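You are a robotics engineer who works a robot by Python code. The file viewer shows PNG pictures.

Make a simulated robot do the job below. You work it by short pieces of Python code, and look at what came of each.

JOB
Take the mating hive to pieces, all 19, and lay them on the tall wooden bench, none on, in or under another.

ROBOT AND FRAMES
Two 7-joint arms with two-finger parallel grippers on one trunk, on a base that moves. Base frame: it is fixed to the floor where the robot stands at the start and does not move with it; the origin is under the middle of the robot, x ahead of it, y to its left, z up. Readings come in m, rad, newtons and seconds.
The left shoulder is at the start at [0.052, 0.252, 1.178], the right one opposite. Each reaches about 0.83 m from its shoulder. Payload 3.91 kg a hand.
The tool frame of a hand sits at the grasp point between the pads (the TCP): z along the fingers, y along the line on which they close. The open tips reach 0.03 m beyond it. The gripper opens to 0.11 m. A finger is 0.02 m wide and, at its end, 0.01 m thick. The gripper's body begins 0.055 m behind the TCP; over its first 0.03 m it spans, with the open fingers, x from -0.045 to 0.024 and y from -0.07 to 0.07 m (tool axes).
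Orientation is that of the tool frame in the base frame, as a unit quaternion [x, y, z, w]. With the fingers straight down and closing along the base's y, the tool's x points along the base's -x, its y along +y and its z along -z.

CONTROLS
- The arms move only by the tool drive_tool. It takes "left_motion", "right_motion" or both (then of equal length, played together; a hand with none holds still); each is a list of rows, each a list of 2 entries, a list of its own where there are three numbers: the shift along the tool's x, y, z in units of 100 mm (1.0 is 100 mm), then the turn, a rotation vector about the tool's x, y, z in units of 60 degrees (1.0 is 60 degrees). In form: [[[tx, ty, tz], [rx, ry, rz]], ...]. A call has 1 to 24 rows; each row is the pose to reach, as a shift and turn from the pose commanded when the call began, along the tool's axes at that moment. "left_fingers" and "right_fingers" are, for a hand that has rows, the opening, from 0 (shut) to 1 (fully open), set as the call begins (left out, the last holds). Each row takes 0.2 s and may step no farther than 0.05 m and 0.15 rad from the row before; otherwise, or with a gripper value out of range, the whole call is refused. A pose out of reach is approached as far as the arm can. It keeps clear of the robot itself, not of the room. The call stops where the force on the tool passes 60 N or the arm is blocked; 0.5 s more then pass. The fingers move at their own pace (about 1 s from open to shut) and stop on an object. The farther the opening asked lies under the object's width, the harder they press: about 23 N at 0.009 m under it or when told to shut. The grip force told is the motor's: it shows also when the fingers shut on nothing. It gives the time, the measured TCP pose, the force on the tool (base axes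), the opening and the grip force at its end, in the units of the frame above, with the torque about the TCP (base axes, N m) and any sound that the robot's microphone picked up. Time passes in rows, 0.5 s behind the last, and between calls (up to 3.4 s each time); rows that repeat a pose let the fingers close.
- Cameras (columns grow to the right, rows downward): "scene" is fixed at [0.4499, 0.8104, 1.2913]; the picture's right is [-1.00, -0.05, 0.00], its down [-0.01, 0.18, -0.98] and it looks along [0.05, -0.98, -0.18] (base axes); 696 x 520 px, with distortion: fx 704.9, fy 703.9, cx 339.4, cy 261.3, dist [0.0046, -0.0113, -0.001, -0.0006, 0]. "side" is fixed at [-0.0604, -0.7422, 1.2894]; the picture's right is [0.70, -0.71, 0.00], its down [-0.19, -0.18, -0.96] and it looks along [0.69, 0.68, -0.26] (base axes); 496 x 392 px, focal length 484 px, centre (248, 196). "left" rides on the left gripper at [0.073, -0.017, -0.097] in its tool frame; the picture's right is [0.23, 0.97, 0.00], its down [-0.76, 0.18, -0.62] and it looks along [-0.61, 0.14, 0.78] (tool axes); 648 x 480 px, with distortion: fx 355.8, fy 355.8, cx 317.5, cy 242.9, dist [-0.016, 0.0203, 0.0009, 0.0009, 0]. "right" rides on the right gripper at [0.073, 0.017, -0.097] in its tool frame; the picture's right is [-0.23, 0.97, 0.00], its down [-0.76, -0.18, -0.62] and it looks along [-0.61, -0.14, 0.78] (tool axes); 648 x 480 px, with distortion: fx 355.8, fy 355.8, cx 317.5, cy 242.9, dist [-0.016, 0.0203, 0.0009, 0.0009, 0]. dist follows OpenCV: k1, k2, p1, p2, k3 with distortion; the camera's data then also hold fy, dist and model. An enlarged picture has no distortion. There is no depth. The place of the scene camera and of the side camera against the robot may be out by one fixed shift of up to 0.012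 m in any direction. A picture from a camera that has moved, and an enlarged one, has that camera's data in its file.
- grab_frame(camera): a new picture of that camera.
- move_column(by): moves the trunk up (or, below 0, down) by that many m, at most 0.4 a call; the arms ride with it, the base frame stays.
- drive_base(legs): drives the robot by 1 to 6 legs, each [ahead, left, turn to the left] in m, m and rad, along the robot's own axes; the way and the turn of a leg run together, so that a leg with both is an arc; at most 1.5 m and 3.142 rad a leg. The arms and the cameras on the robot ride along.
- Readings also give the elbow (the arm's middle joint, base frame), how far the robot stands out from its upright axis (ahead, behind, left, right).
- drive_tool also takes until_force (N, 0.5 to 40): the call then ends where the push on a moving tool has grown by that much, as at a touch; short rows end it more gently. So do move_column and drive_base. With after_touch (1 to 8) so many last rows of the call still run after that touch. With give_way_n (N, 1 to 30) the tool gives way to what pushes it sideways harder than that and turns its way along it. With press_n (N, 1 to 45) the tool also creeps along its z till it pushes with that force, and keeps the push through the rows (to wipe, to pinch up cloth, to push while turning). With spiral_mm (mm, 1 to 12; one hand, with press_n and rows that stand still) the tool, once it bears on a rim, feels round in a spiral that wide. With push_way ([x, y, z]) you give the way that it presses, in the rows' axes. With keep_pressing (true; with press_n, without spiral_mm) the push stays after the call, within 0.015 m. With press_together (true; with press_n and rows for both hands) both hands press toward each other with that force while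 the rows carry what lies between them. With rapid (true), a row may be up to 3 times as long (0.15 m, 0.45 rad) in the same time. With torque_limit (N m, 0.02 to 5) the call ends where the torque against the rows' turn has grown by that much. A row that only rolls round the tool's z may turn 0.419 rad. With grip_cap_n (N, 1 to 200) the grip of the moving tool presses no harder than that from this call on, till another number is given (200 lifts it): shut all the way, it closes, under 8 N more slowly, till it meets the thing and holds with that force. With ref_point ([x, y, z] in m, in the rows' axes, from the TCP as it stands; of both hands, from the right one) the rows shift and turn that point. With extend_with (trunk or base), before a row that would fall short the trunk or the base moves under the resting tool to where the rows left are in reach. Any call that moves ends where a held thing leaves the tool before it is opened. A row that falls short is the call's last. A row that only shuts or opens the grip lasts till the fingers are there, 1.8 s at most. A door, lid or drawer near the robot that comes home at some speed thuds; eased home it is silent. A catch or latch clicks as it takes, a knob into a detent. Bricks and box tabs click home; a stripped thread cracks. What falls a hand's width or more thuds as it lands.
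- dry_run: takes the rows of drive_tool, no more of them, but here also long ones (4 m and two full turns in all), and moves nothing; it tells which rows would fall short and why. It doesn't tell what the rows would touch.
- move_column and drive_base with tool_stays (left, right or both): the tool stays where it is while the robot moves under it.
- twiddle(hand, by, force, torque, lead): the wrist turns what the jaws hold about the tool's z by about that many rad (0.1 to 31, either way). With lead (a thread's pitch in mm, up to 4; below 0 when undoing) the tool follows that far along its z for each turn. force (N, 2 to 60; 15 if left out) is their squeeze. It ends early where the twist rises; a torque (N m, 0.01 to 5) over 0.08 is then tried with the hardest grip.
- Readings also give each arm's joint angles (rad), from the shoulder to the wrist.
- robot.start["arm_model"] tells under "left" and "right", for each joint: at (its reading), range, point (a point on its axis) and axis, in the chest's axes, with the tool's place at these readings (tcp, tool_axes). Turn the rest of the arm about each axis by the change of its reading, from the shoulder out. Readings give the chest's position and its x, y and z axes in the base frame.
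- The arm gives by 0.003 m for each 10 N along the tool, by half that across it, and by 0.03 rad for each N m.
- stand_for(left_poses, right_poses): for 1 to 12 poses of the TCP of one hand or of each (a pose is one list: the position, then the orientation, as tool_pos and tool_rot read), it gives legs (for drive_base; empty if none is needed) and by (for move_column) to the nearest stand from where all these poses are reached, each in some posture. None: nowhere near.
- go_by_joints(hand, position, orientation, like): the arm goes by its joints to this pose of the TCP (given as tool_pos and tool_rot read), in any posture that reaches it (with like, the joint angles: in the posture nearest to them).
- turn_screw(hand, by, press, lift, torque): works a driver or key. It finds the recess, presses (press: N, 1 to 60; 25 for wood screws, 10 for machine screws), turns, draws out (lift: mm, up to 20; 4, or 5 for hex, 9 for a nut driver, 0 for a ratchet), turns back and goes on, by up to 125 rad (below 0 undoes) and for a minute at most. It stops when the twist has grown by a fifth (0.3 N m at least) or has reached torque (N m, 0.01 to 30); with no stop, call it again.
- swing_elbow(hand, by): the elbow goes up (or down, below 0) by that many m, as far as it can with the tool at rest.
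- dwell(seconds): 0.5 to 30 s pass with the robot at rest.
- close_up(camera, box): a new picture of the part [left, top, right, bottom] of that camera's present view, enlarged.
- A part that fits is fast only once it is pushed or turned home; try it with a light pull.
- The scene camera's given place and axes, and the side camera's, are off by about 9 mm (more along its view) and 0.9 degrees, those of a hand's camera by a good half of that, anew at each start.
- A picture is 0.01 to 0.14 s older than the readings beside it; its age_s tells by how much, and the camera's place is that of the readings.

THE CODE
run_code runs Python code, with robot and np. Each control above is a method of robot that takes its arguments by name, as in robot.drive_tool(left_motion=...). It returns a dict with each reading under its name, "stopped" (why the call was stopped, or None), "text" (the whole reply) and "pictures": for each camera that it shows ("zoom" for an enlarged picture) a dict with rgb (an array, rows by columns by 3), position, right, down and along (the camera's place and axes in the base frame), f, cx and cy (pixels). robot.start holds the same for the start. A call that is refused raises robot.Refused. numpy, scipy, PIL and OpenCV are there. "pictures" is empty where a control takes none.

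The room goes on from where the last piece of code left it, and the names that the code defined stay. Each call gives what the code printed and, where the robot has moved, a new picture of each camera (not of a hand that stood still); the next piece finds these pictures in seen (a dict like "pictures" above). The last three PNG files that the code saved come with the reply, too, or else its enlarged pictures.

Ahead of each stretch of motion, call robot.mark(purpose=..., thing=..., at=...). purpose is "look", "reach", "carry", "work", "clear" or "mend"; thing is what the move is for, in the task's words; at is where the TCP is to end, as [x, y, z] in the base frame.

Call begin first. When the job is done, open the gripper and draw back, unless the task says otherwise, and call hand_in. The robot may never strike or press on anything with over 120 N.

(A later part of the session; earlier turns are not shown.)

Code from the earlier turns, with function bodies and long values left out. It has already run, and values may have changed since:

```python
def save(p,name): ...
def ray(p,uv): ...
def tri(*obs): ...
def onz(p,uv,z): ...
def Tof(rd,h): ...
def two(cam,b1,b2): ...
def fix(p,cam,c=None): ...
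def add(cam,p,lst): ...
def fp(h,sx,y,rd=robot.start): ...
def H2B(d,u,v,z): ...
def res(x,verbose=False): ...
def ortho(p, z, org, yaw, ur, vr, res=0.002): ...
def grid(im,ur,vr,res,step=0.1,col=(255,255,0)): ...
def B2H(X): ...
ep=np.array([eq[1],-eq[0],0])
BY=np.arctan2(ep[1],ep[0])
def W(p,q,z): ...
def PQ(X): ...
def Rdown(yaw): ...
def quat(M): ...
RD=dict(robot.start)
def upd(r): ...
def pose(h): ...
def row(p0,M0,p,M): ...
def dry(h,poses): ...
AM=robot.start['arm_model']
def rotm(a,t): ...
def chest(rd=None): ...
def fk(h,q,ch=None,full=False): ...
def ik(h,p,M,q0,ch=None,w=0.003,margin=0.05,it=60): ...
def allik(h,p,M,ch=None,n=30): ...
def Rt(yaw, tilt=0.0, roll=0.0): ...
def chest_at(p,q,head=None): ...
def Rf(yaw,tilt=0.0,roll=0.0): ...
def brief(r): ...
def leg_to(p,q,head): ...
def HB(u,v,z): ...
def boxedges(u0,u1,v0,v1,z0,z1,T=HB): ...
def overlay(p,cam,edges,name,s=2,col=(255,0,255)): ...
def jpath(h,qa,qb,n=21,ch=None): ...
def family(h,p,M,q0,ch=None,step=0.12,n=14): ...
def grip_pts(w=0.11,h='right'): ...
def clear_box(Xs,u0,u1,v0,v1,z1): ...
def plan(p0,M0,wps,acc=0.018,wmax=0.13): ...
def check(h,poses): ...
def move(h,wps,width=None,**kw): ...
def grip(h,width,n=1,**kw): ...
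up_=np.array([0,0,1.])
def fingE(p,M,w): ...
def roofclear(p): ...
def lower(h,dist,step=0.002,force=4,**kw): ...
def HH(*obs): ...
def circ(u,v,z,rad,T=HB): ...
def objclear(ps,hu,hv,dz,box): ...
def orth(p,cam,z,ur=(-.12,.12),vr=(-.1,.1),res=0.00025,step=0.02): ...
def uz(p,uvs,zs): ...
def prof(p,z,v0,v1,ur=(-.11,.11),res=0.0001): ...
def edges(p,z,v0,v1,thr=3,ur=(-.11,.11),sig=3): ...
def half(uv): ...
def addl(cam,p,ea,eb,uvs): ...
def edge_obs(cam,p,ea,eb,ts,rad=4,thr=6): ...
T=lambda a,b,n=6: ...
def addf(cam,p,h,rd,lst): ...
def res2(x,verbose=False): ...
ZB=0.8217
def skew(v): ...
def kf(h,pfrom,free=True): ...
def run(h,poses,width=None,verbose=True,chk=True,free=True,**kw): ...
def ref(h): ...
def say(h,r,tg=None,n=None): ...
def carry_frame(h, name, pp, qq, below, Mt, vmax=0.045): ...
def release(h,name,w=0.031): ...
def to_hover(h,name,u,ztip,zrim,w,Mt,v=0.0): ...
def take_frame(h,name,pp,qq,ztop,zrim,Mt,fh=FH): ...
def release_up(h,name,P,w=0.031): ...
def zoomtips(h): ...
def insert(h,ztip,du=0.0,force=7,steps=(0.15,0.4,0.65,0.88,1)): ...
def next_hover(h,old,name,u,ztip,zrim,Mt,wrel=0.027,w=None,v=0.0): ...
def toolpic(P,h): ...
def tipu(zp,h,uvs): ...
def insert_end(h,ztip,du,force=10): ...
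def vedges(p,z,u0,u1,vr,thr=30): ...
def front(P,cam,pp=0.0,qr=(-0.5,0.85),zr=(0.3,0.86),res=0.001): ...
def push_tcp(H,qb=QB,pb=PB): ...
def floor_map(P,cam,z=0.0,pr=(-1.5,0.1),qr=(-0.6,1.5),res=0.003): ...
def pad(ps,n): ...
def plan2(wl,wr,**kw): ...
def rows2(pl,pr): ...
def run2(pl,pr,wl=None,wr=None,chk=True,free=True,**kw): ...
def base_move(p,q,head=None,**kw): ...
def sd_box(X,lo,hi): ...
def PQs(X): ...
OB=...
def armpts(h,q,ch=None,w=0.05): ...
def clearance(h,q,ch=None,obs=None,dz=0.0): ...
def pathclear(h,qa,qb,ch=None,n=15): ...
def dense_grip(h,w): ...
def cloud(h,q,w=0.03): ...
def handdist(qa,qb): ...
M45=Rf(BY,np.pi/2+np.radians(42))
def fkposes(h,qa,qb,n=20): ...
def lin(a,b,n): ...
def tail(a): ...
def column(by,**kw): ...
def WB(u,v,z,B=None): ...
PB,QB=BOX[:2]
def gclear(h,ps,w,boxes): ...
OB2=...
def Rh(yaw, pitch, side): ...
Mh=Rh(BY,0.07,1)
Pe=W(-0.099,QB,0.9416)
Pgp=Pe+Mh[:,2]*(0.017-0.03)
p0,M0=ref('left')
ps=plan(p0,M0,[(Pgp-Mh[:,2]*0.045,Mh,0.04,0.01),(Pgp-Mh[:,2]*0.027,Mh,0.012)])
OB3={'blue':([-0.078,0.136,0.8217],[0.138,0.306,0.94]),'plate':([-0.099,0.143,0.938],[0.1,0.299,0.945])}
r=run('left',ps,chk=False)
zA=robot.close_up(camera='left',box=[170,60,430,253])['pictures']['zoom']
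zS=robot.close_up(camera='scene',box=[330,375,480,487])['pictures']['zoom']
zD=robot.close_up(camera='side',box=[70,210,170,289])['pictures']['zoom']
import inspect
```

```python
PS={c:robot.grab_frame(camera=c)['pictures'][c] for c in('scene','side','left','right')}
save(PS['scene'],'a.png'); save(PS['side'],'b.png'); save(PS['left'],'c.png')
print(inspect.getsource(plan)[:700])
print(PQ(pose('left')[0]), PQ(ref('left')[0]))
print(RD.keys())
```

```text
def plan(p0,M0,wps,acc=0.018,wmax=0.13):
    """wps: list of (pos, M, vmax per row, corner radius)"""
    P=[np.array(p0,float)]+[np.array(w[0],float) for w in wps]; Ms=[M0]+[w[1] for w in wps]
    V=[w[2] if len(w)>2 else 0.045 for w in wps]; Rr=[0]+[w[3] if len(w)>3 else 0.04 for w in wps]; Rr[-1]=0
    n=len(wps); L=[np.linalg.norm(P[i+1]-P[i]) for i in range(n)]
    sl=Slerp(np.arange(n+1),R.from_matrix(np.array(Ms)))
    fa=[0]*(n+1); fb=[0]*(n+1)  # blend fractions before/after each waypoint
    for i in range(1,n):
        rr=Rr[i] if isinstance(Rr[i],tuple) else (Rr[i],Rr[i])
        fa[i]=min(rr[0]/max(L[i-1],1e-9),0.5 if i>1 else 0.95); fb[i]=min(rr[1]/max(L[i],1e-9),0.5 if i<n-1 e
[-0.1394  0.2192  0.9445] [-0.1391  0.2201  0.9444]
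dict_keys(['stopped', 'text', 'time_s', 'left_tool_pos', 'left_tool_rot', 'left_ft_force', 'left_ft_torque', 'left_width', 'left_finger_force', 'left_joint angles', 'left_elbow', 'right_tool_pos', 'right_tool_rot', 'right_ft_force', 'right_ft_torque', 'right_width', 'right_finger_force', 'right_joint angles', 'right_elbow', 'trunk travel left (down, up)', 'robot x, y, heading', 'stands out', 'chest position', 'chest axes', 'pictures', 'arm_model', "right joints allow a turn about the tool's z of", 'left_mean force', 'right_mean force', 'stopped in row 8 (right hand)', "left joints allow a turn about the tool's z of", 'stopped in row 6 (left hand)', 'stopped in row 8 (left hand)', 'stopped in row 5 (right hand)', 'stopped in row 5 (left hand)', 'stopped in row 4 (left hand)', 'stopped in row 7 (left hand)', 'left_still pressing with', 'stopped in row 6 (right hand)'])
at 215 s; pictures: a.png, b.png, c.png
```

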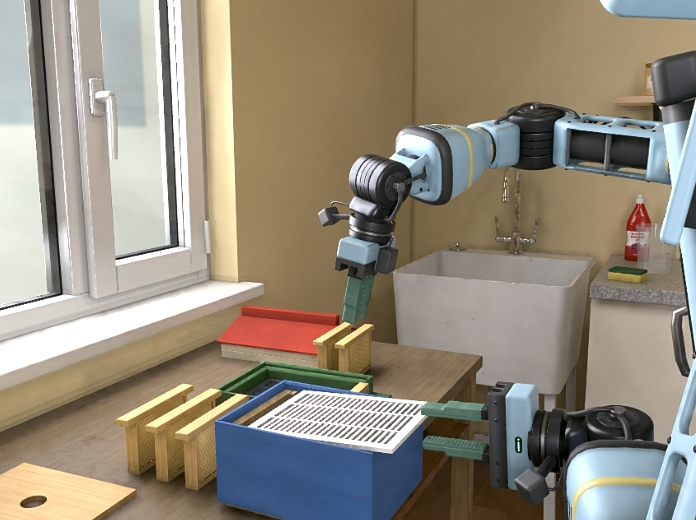

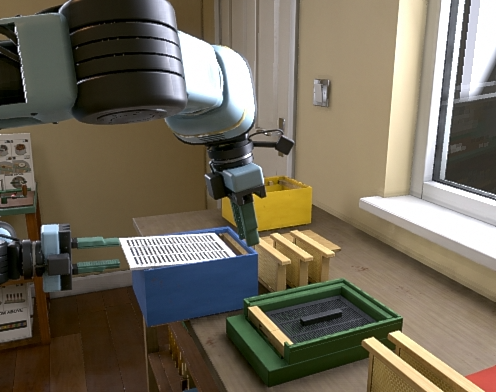

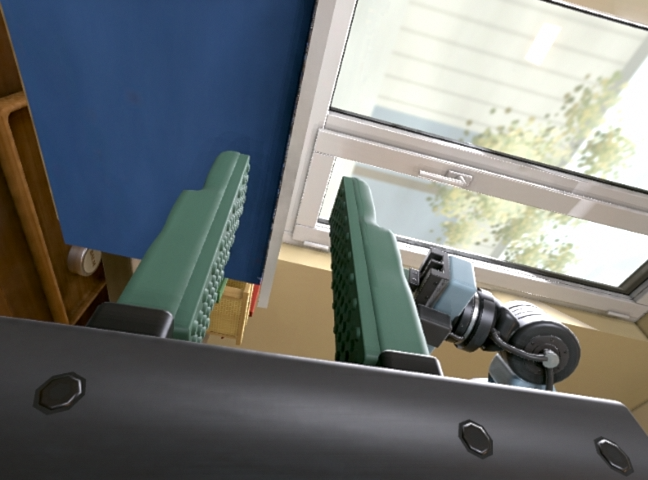

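```python
p0,M0=ref('left')
Pa=Pgp+ep*0.039; Pb=Pa-ep*0.002
ps=plan(p0,M0,[(Pgp,Mh,0.008,0.004),(Pa,Mh,0.006)])+[(Pa,Mh),(Pb,Mh)]
print(len(ps),check('left',ps))
robot.mark(purpose='work',thing='blue box: slide it further onto the bench while reaching over the queen excluder',at=list(Pb))
r=run('left',ps,until_force=15,free=False)
```

```text
12 every row is in reach
left n=12 t=218.2 pq=[-0.0751  0.2223  0.9434] uv=[-260.9  234.2] F=[-1.2, 0.6, 0.1] T=[0.01, 0.02, -0.02] w=0.0318 g=0.1 q=[ 0.46  0.48 -1.22  2.06 -1.05 -1.3  -0.13] err(u,v,z)=[-0.1  1.3  0.9] rot=[ 0.001 -0.001  0.004]
at 218 s; pictures: scene, left, side
```

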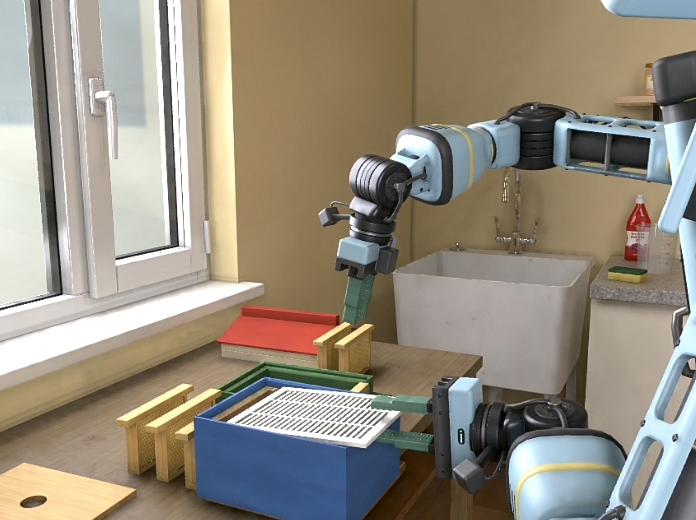

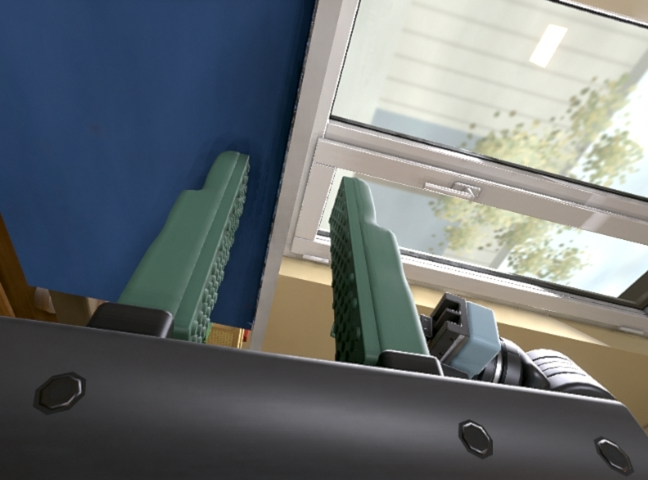

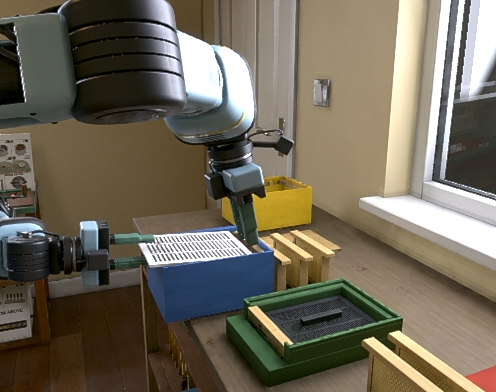

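```python
robot.mark(purpose='reach',thing='queen excluder',at=list(ref('left')[0]))
r=grip('left',0.0)
if 0.0005<r['left_width']<0.007:
    p0,M0=ref('left')
    Ml=Rh(BY,0.03,1)
    robot.mark(purpose='carry',thing='queen excluder',at=list(W(-0.034,0.50,ZB+0.003)))
    r=move('left',[(p0+up_*0.012,M0,0.008,0.004),(p0+up_*0.05,Ml,0.02)],until_force=12)
```

```text
left n=1 t=219.0 pq=[-0.0757  0.2223  0.9429] uv=[-261.4  234.2] F=[-1.8, -0.4, -0.2] T=[0.02, 0.08, 0.03] w=0.0043 g=23.1 q=[ 0.46  0.48 -1.22  2.06 -1.05 -1.3  -0.13] err(u,v,z)=[-0.6  1.3  0.4] rot=[0.001 0.002 0.003] | left_mean force: [-0.86, 0.12, -0.1]
left n=4 t=221.4 pq=[-0.0736  0.2221  0.9917] uv=[-259.4  234. ] F=[0.0, 0.2, 0.1] T=[0.04, 0.06, -0.02] w=0.0043 g=23.2 q=[ 0.5   0.49 -1.2   2.18 -1.02 -1.35 -0.25] err(u,v,z)=[ 1.4  1.  -0.8] rot=[0.005 0.003 0.001]
at 221 s; pictures: scene, left, side
```

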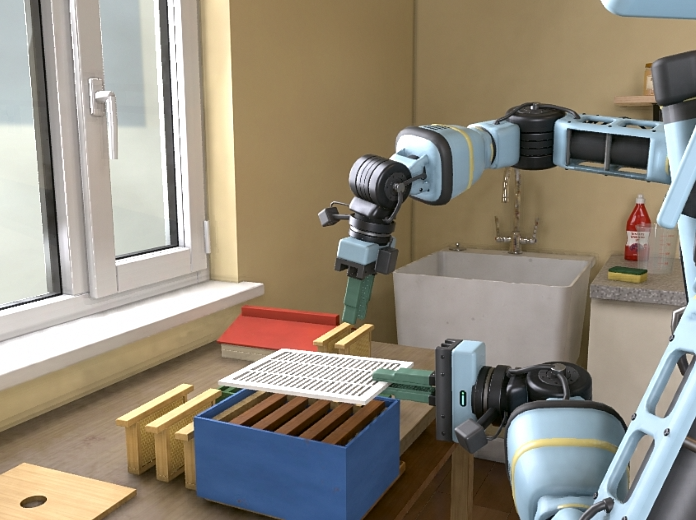

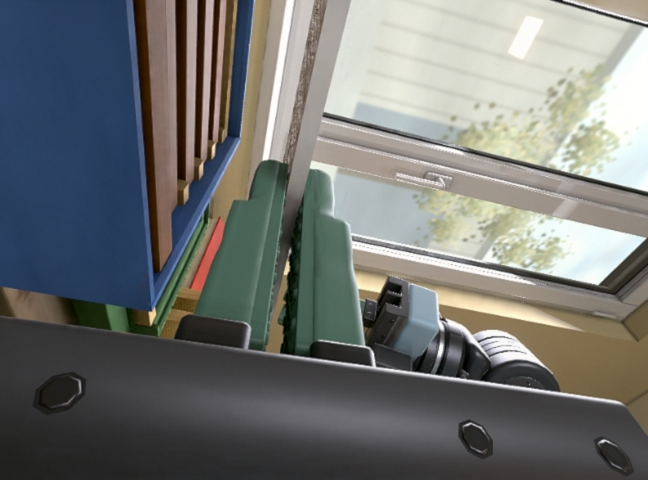

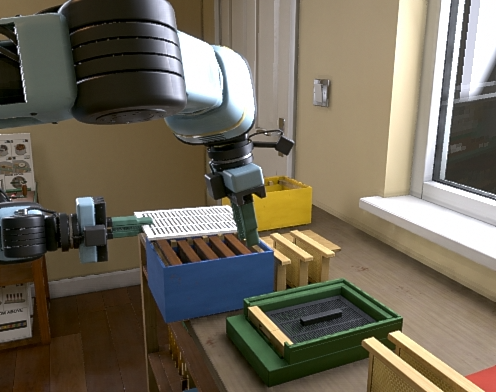

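```python
p,M=pose('left')
def TE(a,b,c): return p+M[:,2]*a+M[:,0]*b+M[:,1]*c
E=boxedges(0.009,0.209,-0.0775,0.0775,-0.00225,0.00225,T=TE)
BOX=[0.065,0.221,0]
E2=boxedges(-0.1077,0.1077,-0.0844,0.0844,ZB+0.007,0.9384,T=WB)
z1=robot.close_up(camera='scene',box=[180,320,440,514])['pictures']['zoom']
z2=robot.close_up(camera='side',box=[110,180,300,330])['pictures']['zoom']
overlay(z1,'scene',E+E2,'a.png',s=1.5); overlay(z2,'side',E+E2,'b.png',s=2)
print(OB)
for q in(0.49,0.50,0.51):
    print(check('left',plan(*ref('left'),[(W(-0.06,0.40,0.99),Ml,0.045,0.06),(W(-0.034,q,0.90),Ml,0.045,0.04),(W(-0.034,q,ZB+0.008),Ml,0.02)])))
```

```text
{'bench': ([0, -0.47, 0.0], [0.6, 0.81, 0.822]), 'blue': ([-0.08, 0.135, 0.82], [0.137, 0.305, 0.94]), 'framesL': ([0.18, 0.14, 0.82], [0.32, 0.31, 0.91]), 'yellow': ([0.26, 0.53, 0.82], [0.48, 0.72, 0.94]), 'plug': ([0.045, 0.345, 0.82], [0.095, 0.395, 0.842])}
every row is in reach
every row is in reach
every row is in reach
at 221 s; pictures: scene, side, a.png, b.png
```

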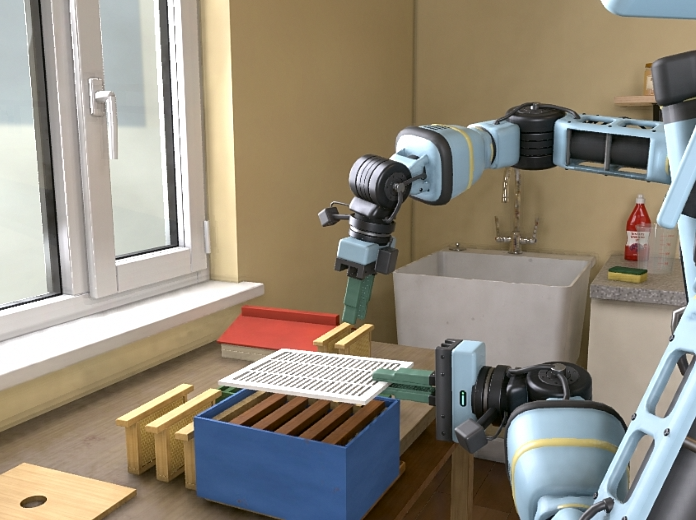

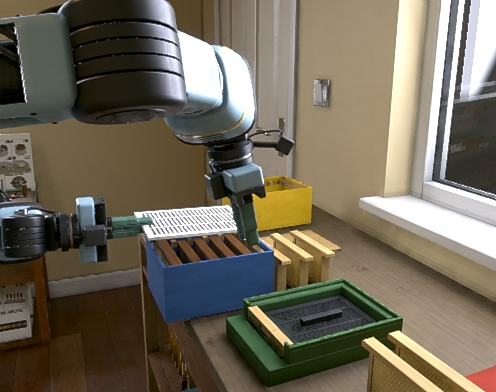

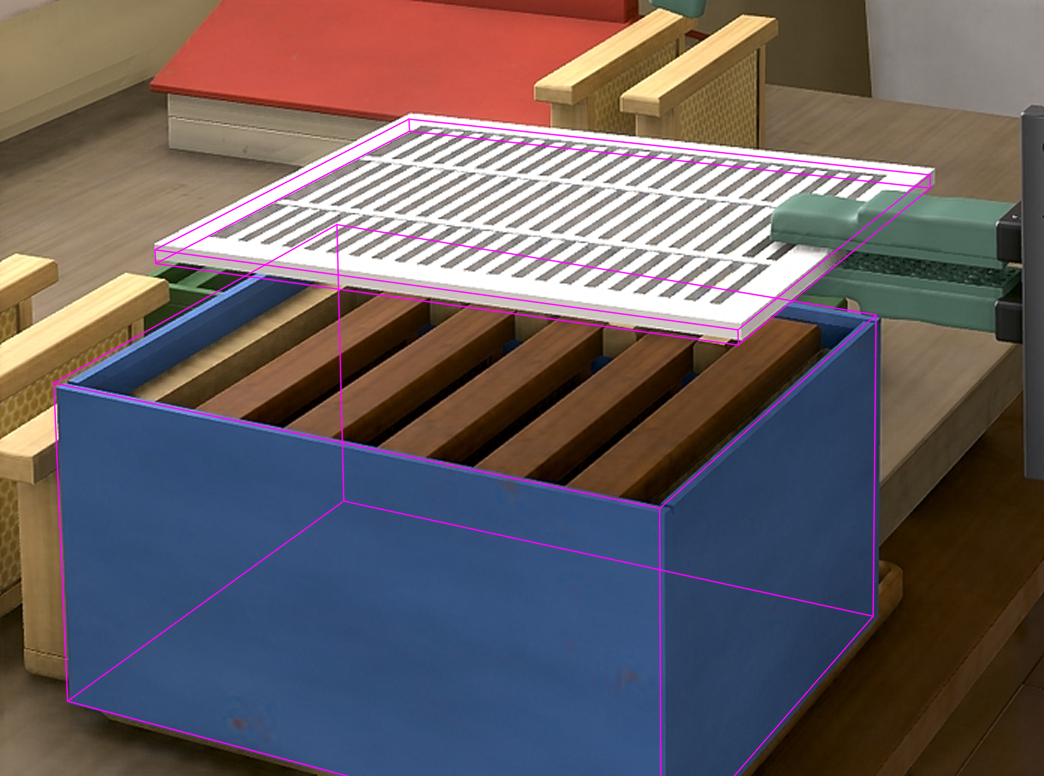

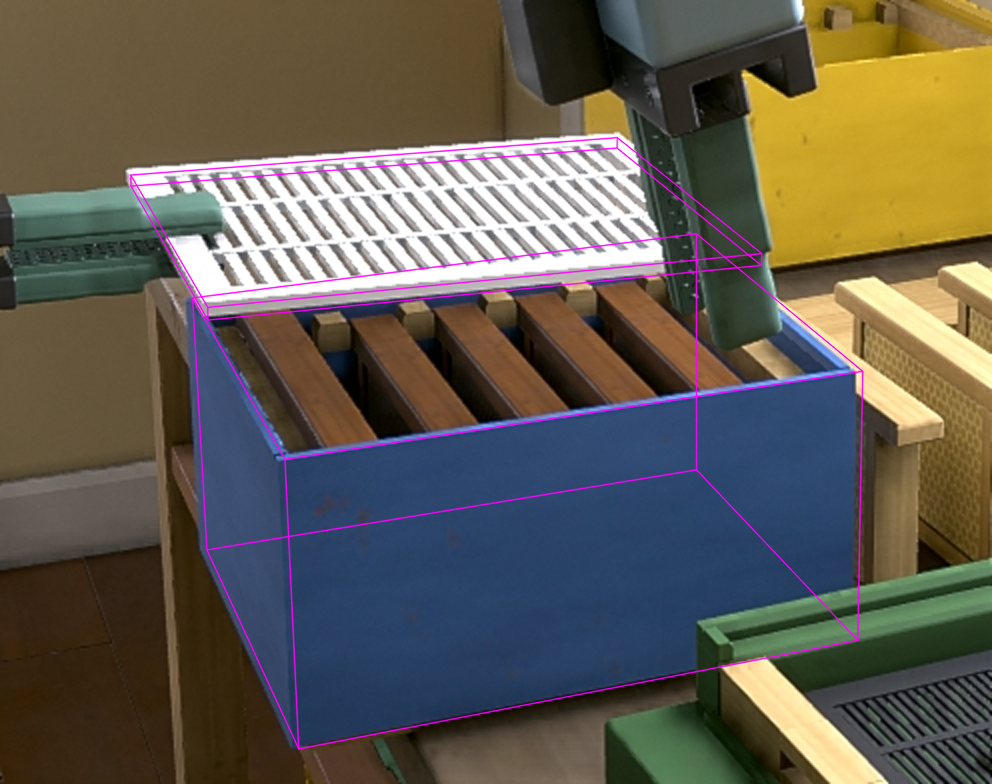

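```python
Ml=Rh(BY,0.008,1)
robot.mark(purpose='carry',thing='queen excluder',at=list(W(-0.036,0.50,ZB+0.003)))
r=move('left',[(W(-0.055,0.42,0.992),Ml,0.04,(0.04,0.05)),(W(-0.036,0.50,0.90),Ml,0.04,0.035),(W(-0.036,0.50,ZB+0.010),Ml,0.02)])
if not r['stopped']: r=lower('left',0.011,0.0015,2.5)
print(PQ(RD['left_elbow']))
```

```text
left n=13 t=224.6 pq=[-0.0348  0.499   0.8318] uv=[-207.4  508.7] F=[0.4, -0.6, 0.0] T=[0.04, 0.1, 0.01] w=0.0043 g=23.2 q=[ 0.36  0.97 -1.09  1.62 -1.41 -0.96  0.84] err(u,v,z)=[ 1.2 -1.1  0.1] rot=[-0.001 -0.003  0.002]
left n=8 t=227.0 pq=[-0.0351  0.5006  0.8233] uv=[-207.7  510.3] F=[1.1, -0.5, 1.2] T=[-0.02, -0.06, 0.01] w=0.0043 g=22.8 q=[ 0.36  0.94 -1.09  1.58 -1.44 -0.97  0.87] err(u,v,z)=[0.5 0.8 2.5] rot=[-0.    -0.005  0.003] STOP: stopped in row 8 (left hand): the force on the tool changed by as much as was asked; the c
[-0.4029  0.6381  1.0339]
at 227 s; pictures: scene, left, side
```

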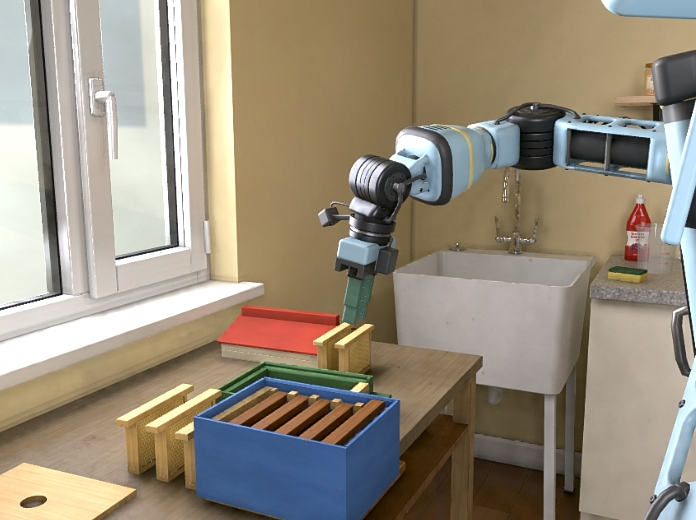

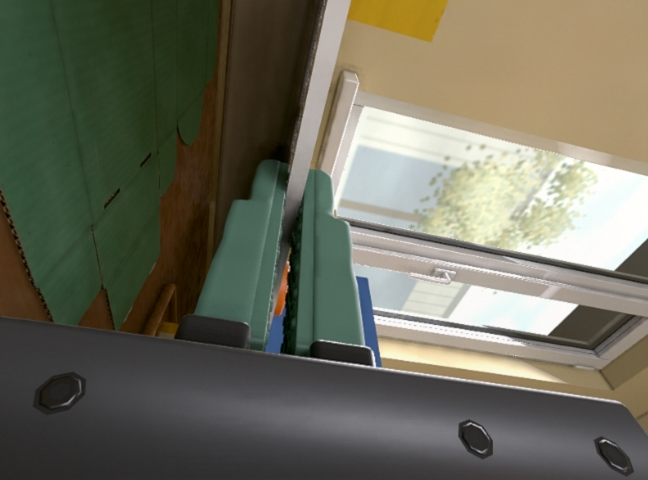

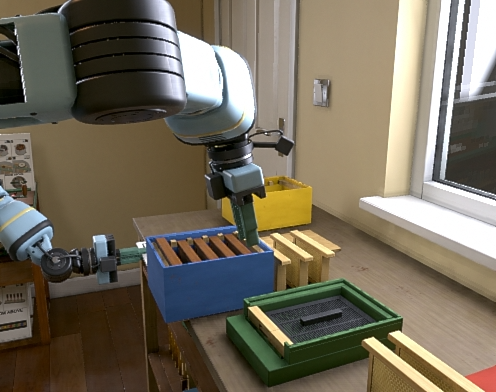

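```python
p0,M0=ref('left'); Mp=Rh(BY,0.08,1); wo=0.046
def tcp_for_tip(pt,qt,zt,Mx=Mp,w=wo): return W(pt,qt,zt)-Mx[:,2]*0.03-Mx[:,1]*w/2
Pk=tcp_for_tip(-0.036,0.50,ZB+0.0008)
robot.mark(purpose='clear',thing='queen excluder',at=list(Pk))
grip('left',wo)
a=Pk.copy(); a[2]=p0[2]-0.002
r=move('left',[(a,Mp,0.015,0.009),(Pk,Mp,0.012)],until_force=8)
p,M=pose('left'); print('tip',PQ(p+M[:,2]*0.03+M[:,1]*r['left_width']/2))
z=robot.close_up(camera='left',box=[230,110,410,243])['pictures']['zoom']
```

```text
left n=1 t=227.8 pq=[-0.0352  0.5005  0.8232] uv=[-207.8  510.2] F=[-0.4, -0.2, -0.5] T=[0.02, -0.02, -0.01] w=0.0462 g=0.0 q=[ 0.36  0.94 -1.09  1.58 -1.44 -0.97  0.87] err(u,v,z)=[ 0.4  0.8 -0.1] rot=[-0.    -0.005  0.003] | left_mean force: [0.14, 0.13, -0.19]
left n=4 t=230.1 pq=[-0.0685  0.5007  0.8017] uv=[-241.1  512. ] F=[-0.2, 0.0, 0.0] T=[-0.02, -0.04, 0.02] w=0.0462 g=0.2 q=[ 0.29  0.97 -1.1   1.61 -1.41 -0.97  0.85] err(u,v,z)=[-0.7  0.7 -0.3] rot=[-0.002 -0.003  0.004]
tip [-0.0368  0.5008  0.8224]
at 230 s; pictures: scene, left, side, 388_zoom.png
```

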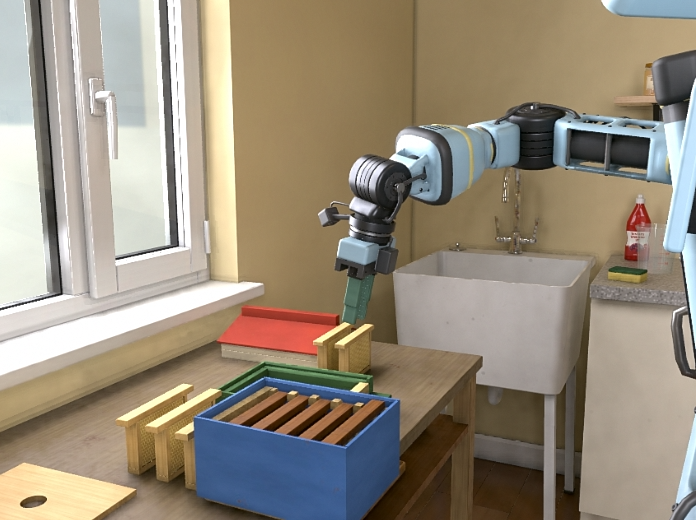

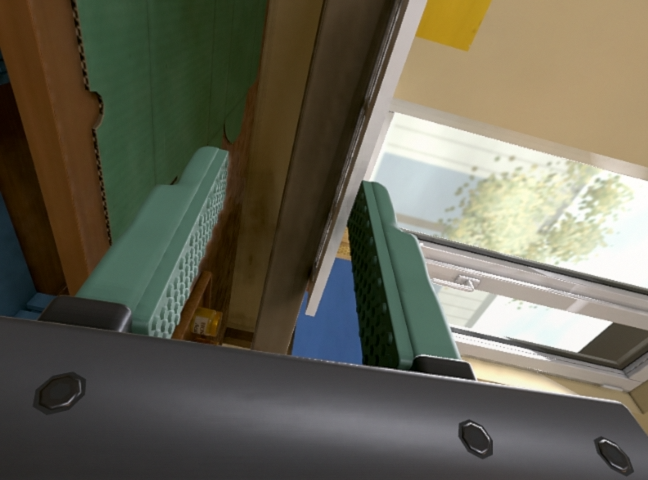

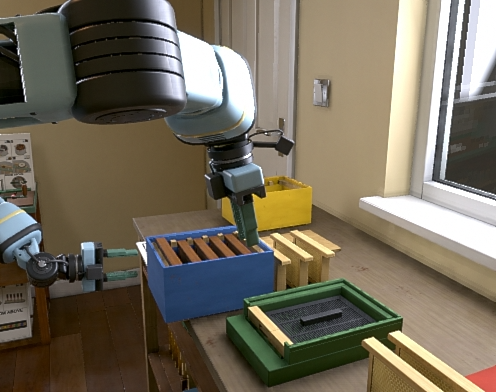

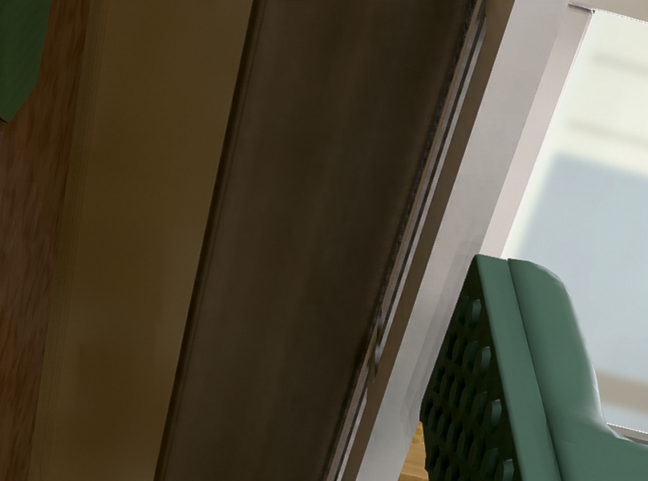

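```python
zf=fix(z,'left')
def onp(pic,uv,pp):
    o,v=ray(pic,uv); t=(pp-PQ(o)[0])/(v@ep); return PQ(o+v*t)
p,M=pose('left')
print('plate bottom',onp(zf,(432,240),-0.027),'top',onp(zf,(486,240),-0.027))
print('tip',onp(zf,(478,255),-0.0368),onp(zf,(420,415),-0.0368))
print('bench top edge',onp(zf,(398,240),0.002),'bottom',onp(zf,(208,240),0.002))
Pe=tcp_for_tip(0.019,0.50,ZB+0.0008)
robot.mark(purpose='work',thing='queen excluder: slide it fully onto the bench',at=list(Pe))
r=move('left',[(Pe,Mp,0.006)],until_force=6,free=False)
p,M=pose('left'); print('tip',PQ(p+M[:,2]*0.03+M[:,1]*r['left_width']/2))
```

```text
plate bottom [-0.027   0.5072  0.8193] top [-0.027   0.5087  0.8248]
tip [-0.0368  0.5115  0.8227] [-0.0368  0.4915  0.8226]
bench top edge [0.002  0.4921 0.8191] bottom [0.002  0.4853 0.7947]
left n=10 t=232.7 pq=[-0.0116  0.4999  0.8018] uv=[-184.3  508.5] F=[-1.3, 0.4, 0.1] T=[0.0, -0.02, 0.0] w=0.0462 g=0.1 q=[ 0.4   0.89 -1.08  1.49 -1.4  -0.86  0.86] err(u,v,z)=[ 1.1 -0.1 -0.2] rot=[-0.002 -0.003  0.004]
tip [0.0201 0.5001 0.8225]
at 233 s; pictures: scene, left, side
```

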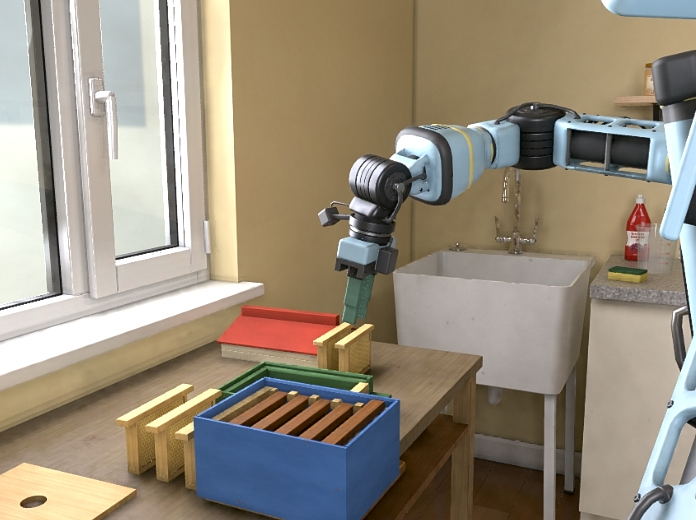

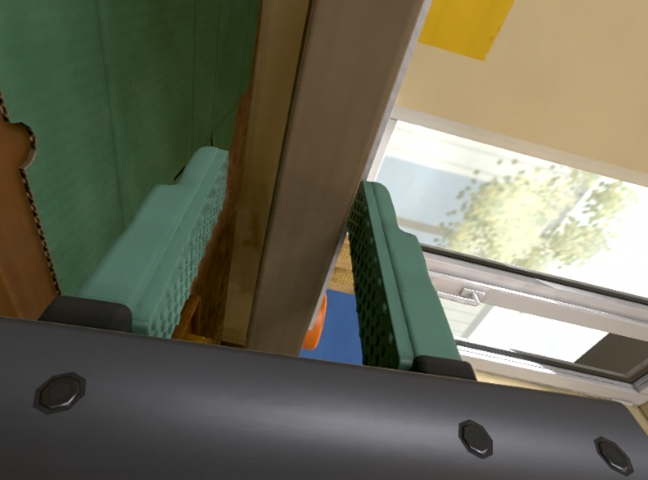

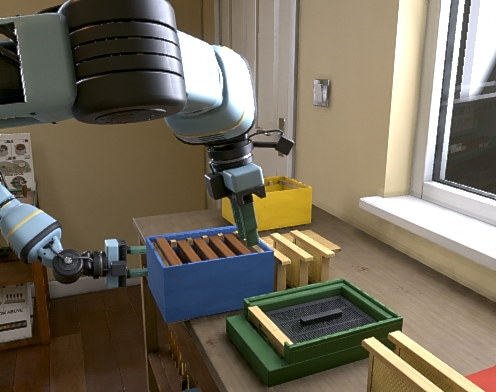

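```python
print(np.round(AM['left']['range'],2)); print(RD['stands out'],RD['trunk travel left (down, up)'],PQ(chest()[0]),np.arcsin(-chest()[1][2,0]))
q0=np.array(RD['left_joint angles'])
MLb=Rf(BY-np.pi/2); MLc=Rh(BY,np.pi/2,1)
print(np.round(MLc-Rf(BY+np.pi/2),3).any())
def sols(h,p,M,ch=None,n=60,seed=0):
    rng=np.random.default_rng(seed); rg=np.array(AM[h]['range']); out=[]
    for k in range(n):
        q,e=ik(h,p,M,rng.uniform(rg[:,0],rg[:,1]),ch)
        if e<1e-3 and all(np.abs(q-o).max()>0.5 for o in out): out.append(q)
    return out
for nm,Mx in(('camL',MLc),('camR',MLb)):
    print(nm)
    for q in sols('left',W(-0.08,0.48,1.0),Mx): print('  ',q.round(2),PQ(fk('left',q,full=True)[2][3]).round(2))
p0,M0=ref('left')
for Pz in [(-0.10,0.50,1.0),(-0.05,0.45,1.0),(-0.1,0.55,0.95)]:
    ps=plan(p0,M0,[(p0-ep*0.05,M0,0.02,0.02),(W(*Pz),MLc,0.045)])
    print(Pz,len(ps),check('left',ps)[:400])
```

```text
[[-1.15  2.97]
 [-0.4   2.57]
 [-2.57  2.57]
 [ 0.03  2.51]
 [-2.86  2.86]
 [-2.01  2.01]
 [-3.    3.  ]]
[0.618, 0.28, 0.571, 0.426] [-0.498, 0.016] [-0.4742  0.1319  1.2495] 0.1945244746134017
False
camL
   [ 2.37 -0.35  2.52  2.03 -1.93 -0.75 -2.8 ] [-0.18  0.28  1.41]
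   [-0.83  2.07  0.71  2.03 -1.49  1.13  2.4 ] [-0.29  0.67  1.32]
   [ 0.78  0.97 -0.5   2.03 -1.96  1.93  2.28] [-0.32  0.65  1.09]
   [-0.55  2.43  0.2   2.03  1.96 -0.72 -0.86] [-0.26  0.6   1.41]
   [ 0.81  0.99 -0.54  2.03  1.2  -1.9  -0.85] [-0.32  0.65  1.1 ]
   [-0.53  2.52  0.13  2.03 -1.08  0.63  2.21] [-0.25  0.57  1.43]
   [ 2.37  1.04 -2.51  2.03 -1.47  1.09  2.4 ] [-0.29  0.66  1.33]
   [ 2.37 -0.35  2.52  2.03  1.22  0.75  0.34] [-0.18  0.28  1.41]
   [-1.08  1.98  1.04  2.03  1.56 -1.29 -0.73] [-0.3   0.68  1.28]
   [ 2.37  1.04 -2.52  2.03  1.68 -1.08 -0.74] [-0.29  0.66  1.33]
   [ 1.37  1.2  -1.28  2.03 -1.73  1.56  2.38] [-0.31  0.68  1.2 ]
camR
   [ 0.76  0.95 -0.47  2.03 -1.98  1.95 -0.87] [-0.32  0.65  1.09]
   [ 2.37 -0.35  2.52  2.03  1.22  0.75 -2.8 ] [-0.18  0.28  1.41]
   [-0.53  2.51  0.14  2.03  2.05 -0.64  2.22] [-0.25  0.58  1.43]
   [ 2.37 -0.35  2.52  2.03 -1.93 -0.75  0.34] [-0.18  0.28  1.41]
   [ 2.    1.18 -2.03  2.03 -1.6   1.32 -0.73] [-0.3   0.68  1.27]
   [ 2.3   1.08 -2.42  2.03  1.64 -1.14  2.4 ] [-0.29  0.67  1.32]
   [-1.1   1.97  1.06  2.03  1.55 -1.3   2.41] [-0.3   0.68  1.27]
   [-0.83  2.07  0.71  2.03 -1.49  1.13 -0.74] [-0.29  0.67  1.32]
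   [-0.53  2.49  0.15  2.03 -1.11  0.66 -0.91] [-0.25  0.58  1.43]
   [ 1.03  1.12 -0.86  2.03  1.32 -1.72  2.35] [-0.32  0.67  1.15]
   [ 1.77  1.21 -1.76  2.03  1.49 -1.41  2.4 ] [-0.31  0.68  1.24]
(-0.1, 0.5, 1.0) 16 every row is in reach
(-0.05, 0.45, 1.0) 16 every row is in reach
(-0.1, 0.55, 0.95) 16 every row is in reach
at 233 s; pictures: scene, side
```

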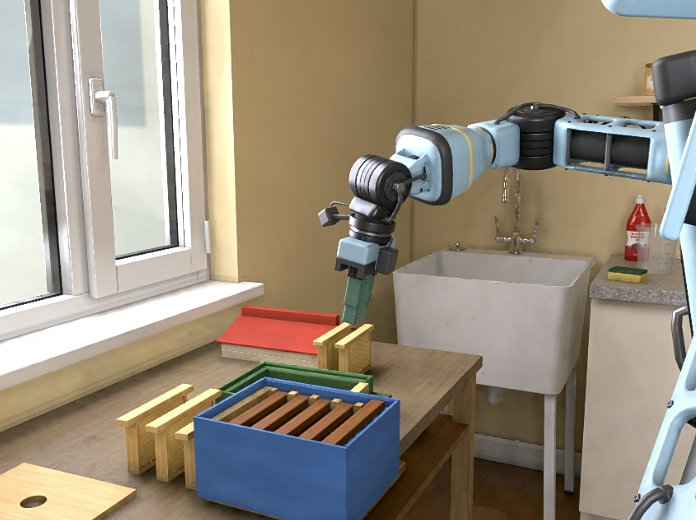

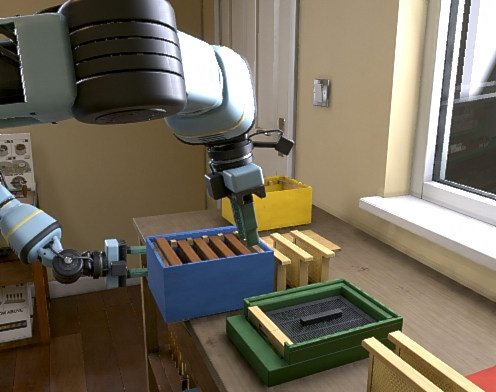

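```python
p0,M0=ref('left')
Pw=W(-0.075,0.48,1.03)
ps=plan(p0,M0,[(p0-ep*0.055,M0,0.025,0.02),(Pw,MLc,0.045)])
q=np.array(RD['left_joint angles']); OB['blue']=([-0.045,0.135,0.82],[0.175,0.307,0.94])
for p,M in ps:
    q,e=ik('left',p,M,q); c=clearance('left',q); print(PQ(p).round(3),q.round(2),round(e,4),{k:round(float(v),3) for k,v in c.items() if k in('bench','blue','torso','head')})
robot.mark(purpose='clear',thing='queen excluder',at=list(Pw))
r=run('left',ps)
```

```text
[-0.025  0.5    0.802] [ 0.37  0.91 -1.08  1.53 -1.4  -0.88  0.85] 0.0 {'bench': 0.0, 'blue': 0.151, 'torso': 0.237, 'head': 0.505}
[-0.049  0.5    0.802] [ 0.32  0.94 -1.09  1.58 -1.41 -0.92  0.85] 0.0 {'bench': 0.02, 'blue': 0.157, 'torso': 0.221, 'head': 0.502}
[-0.067  0.499  0.813] [ 0.28  1.   -1.08  1.68 -1.35 -0.94  0.79] 0.0001 {'bench': 0.04, 'blue': 0.162, 'torso': 0.207, 'head': 0.485}
[-0.068  0.498  0.822] [ 0.28  1.07 -1.06  1.79 -1.17 -0.87  0.66] 0.0 {'bench': 0.042, 'blue': 0.159, 'torso': 0.204, 'head': 0.458}
[-0.069  0.497  0.841] [ 0.31  1.15 -1.05  1.93 -0.92 -0.83  0.47] 0.0 {'bench': 0.051, 'blue': 0.154, 'torso': 0.201, 'head': 0.421}
[-0.07   0.495  0.86 ] [ 0.37  1.22 -1.06  2.04 -0.63 -0.81  0.28] 0.0 {'bench': 0.058, 'blue': 0.149, 'torso': 0.2, 'head': 0.383}
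[-0.07   0.493  0.879] [ 0.46  1.28 -1.07  2.13 -0.32 -0.81  0.09] 0.0 {'bench': 0.066, 'blue': 0.148, 'torso': 0.201, 'head': 0.349}
[-0.071  0.492  0.898] [ 0.57  1.33 -1.08  2.2  -0.01 -0.85 -0.1 ] 0.0 {'bench': 0.077, 'blue': 0.149, 'torso': 0.203, 'head': 0.317}
[-0.071  0.49   0.918] [ 0.68  1.36 -1.08  2.24  0.3  -0.91 -0.29] 0.0 {'bench': 0.092, 'blue': 0.153, 'torso': 0.208, 'head': 0.289}
[-0.072  0.488  0.937] [ 0.79  1.36 -1.06  2.25  0.58 -1.01 -0.45] 0.0 {'bench': 0.109, 'blue': 0.154, 'torso': 0.215, 'head': 0.267}
[-0.073  0.487  0.956] [ 0.88  1.34 -1.03  2.24  0.82 -1.14 -0.57] 0.0 {'bench': 0.127, 'blue': 0.158, 'torso': 0.223, 'head': 0.25}
[-0.073  0.485  0.975] [ 0.97  1.3  -1.    2.21  1.01 -1.29 -0.67] 0.0002 {'bench': 0.141, 'blue': 0.166, 'torso': 0.233, 'head': 0.239}
[-0.074  0.483  0.994] [ 1.05  1.26 -0.98  2.16  1.17 -1.45 -0.73] 0.0001 {'bench': 0.155, 'blue': 0.169, 'torso': 0.245, 'head': 0.235}
[-0.074  0.482  1.013] [ 1.12  1.2  -0.96  2.09  1.3  -1.6  -0.76] 0.0001 {'bench': 0.169, 'blue': 0.171, 'torso': 0.254, 'head': 0.236}
[-0.075  0.48   1.025] [ 1.17  1.16 -0.96  2.04  1.37 -1.7  -0.77] 0.0 {'bench': 0.178, 'blue': 0.173, 'torso': 0.255, 'head': 0.24}
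[-0.075  0.48   1.03 ] [ 1.19  1.14 -0.95  2.02  1.4  -1.74 -0.78] 0.0 {'bench': 0.182, 'blue': 0.174, 'torso': 0.256, 'head': 0.242}
left n=16 t=236.3 pq=[-0.0749  0.4809  1.0302] uv=[-248.3  492.5] F=[-0.4, 0.0, -0.6] T=[0.01, -0.03, 0.03] w=0.0462 g=0.1 q=[ 1.2   1.15 -0.97  2.02  1.41 -1.74 -0.78] err(u,v,z)=[0.2 0.9 0.2] rot=[-0.     0.004 -0.001]
at 236 s; pictures: scene, left, side
```

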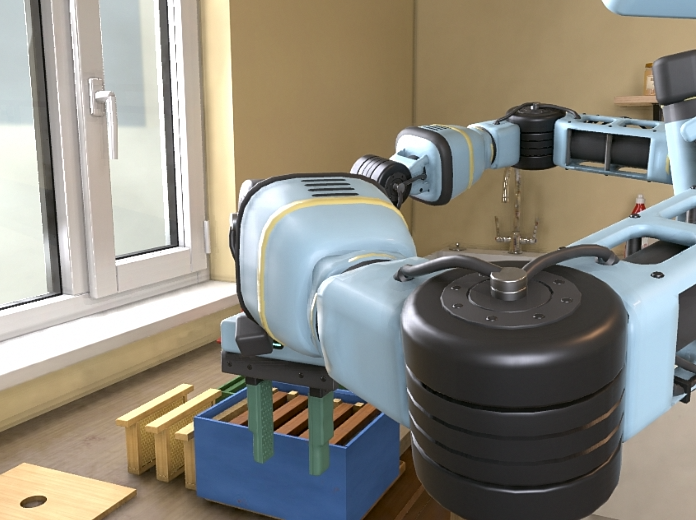

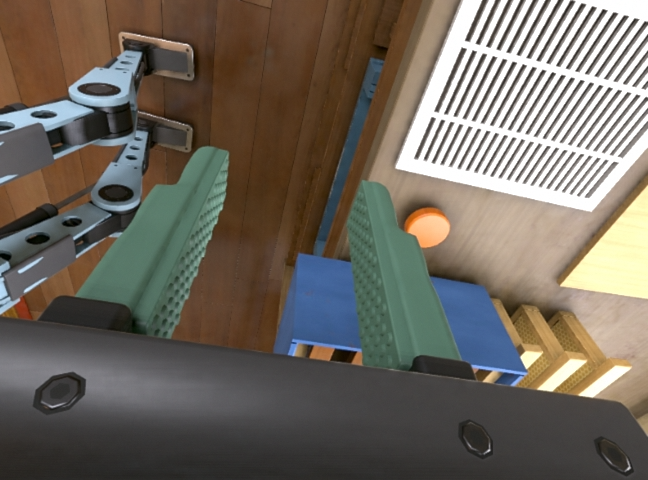

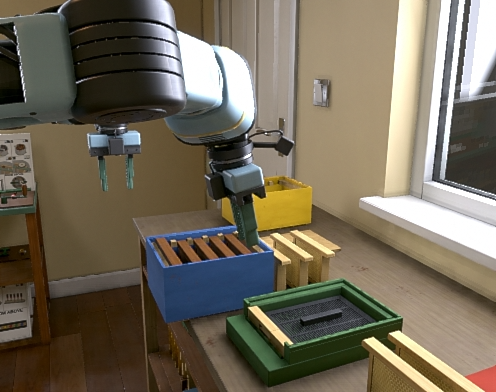

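```python
pl=fix(seen['left'],'left')
print('excluder corners',[PQ(onz(pl,uv,ZB+0.0045)).round(4) for uv in[(395,168),(590,211)]],'plug',PQ(onz(pl,(428,226),ZB+0.012)).round(3),'cover corner',PQ(onz(pl,(560,285),ZB+0.008)).round(3))
BOX=[0.0645,0.221,0]
ZT=0.9237
E2=boxedges(-0.1077,0.1077,-0.0844,0.0844,0.9384,0.9384,T=WB)
Ef=[]
for u in(-0.0698,-0.0349,0,0.0349,0.0698): Ef+=boxedges(u-0.01,u+0.01,-0.0765,0.0765,ZT,ZT,T=WB)
z2=robot.close_up(camera='side',box=[135,210,285,300])['pictures']['zoom']
overlay(z2,'side',Ef+E2,'b.png',s=2.5)
z3=robot.close_up(camera='right',box=[0,0,648,480])['pictures']['zoom']
save(z3,'c.png')
z1=robot.close_up(camera='scene',box=[270,370,420,470])['pictures']['zoom']
overlay(z1,'scene',Ef+E2,'a.png',s=1.5)
```

```text
excluder corners [array([0.0181, 0.4204, 0.8262]), array([0.2182, 0.4205, 0.8262])] plug [0.069 0.373 0.834] cover corner [0.251 0.328 0.83 ]
at 236 s; pictures: b.png, c.png, a.png
```

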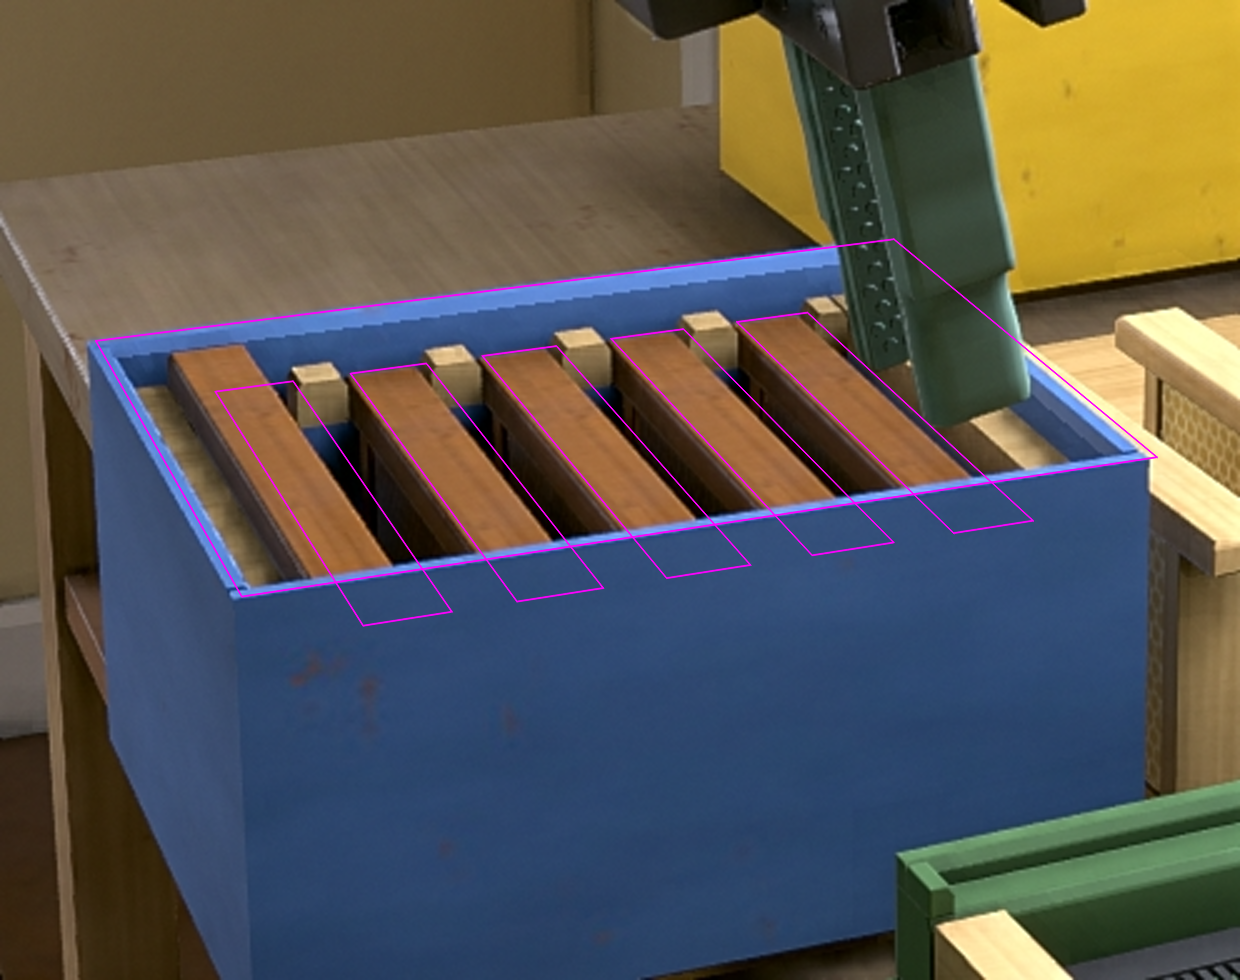

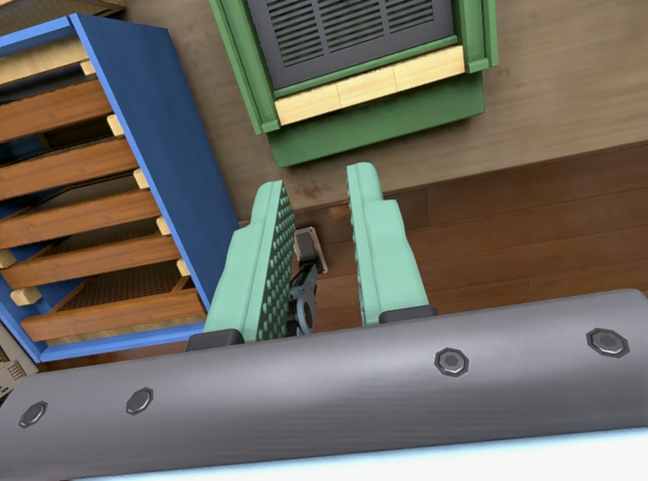

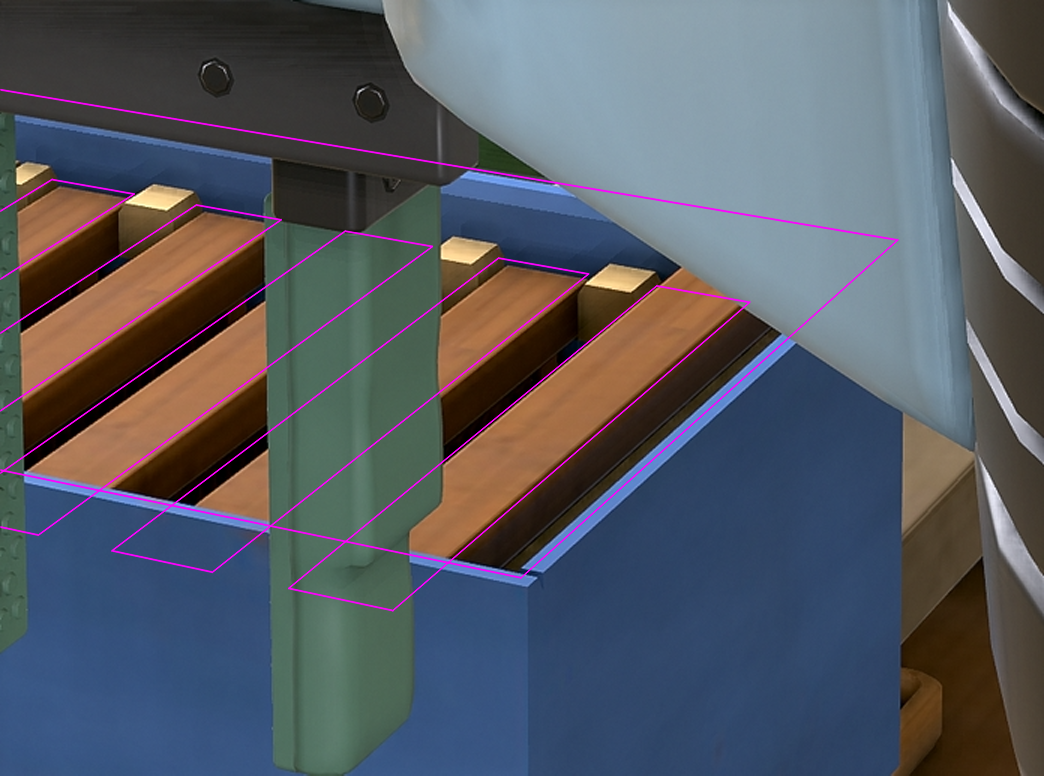

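```python
BOX=[0.0640,0.221,0]
def fr(u,zt,v0=0,du=0.0): 
    return boxedges(u-0.01,u+0.01,-0.0765+v0,0.0765+v0,zt,zt,T=WB)
Ef=fr(-0.0785,0.9350)
for u in(-0.0349,0,0.0349,0.0698): Ef+=fr(u,0.9232)
E2=boxedges(-0.1077,0.1077,-0.0844,0.0844,0.9384,0.9384,T=WB)
overlay(z2,'side',Ef+E2,'b.png',s=2)
z3=robot.close_up(camera='right',box=[0,150,270,380])['pictures']['zoom']
overlay(z3,'right',Ef+E2,'c.png',s=1.7)
overlay(z1,'scene',Ef+E2,'a.png',s=1.5)
```

```text
at 236 s; pictures: b.png, c.png, a.png
```

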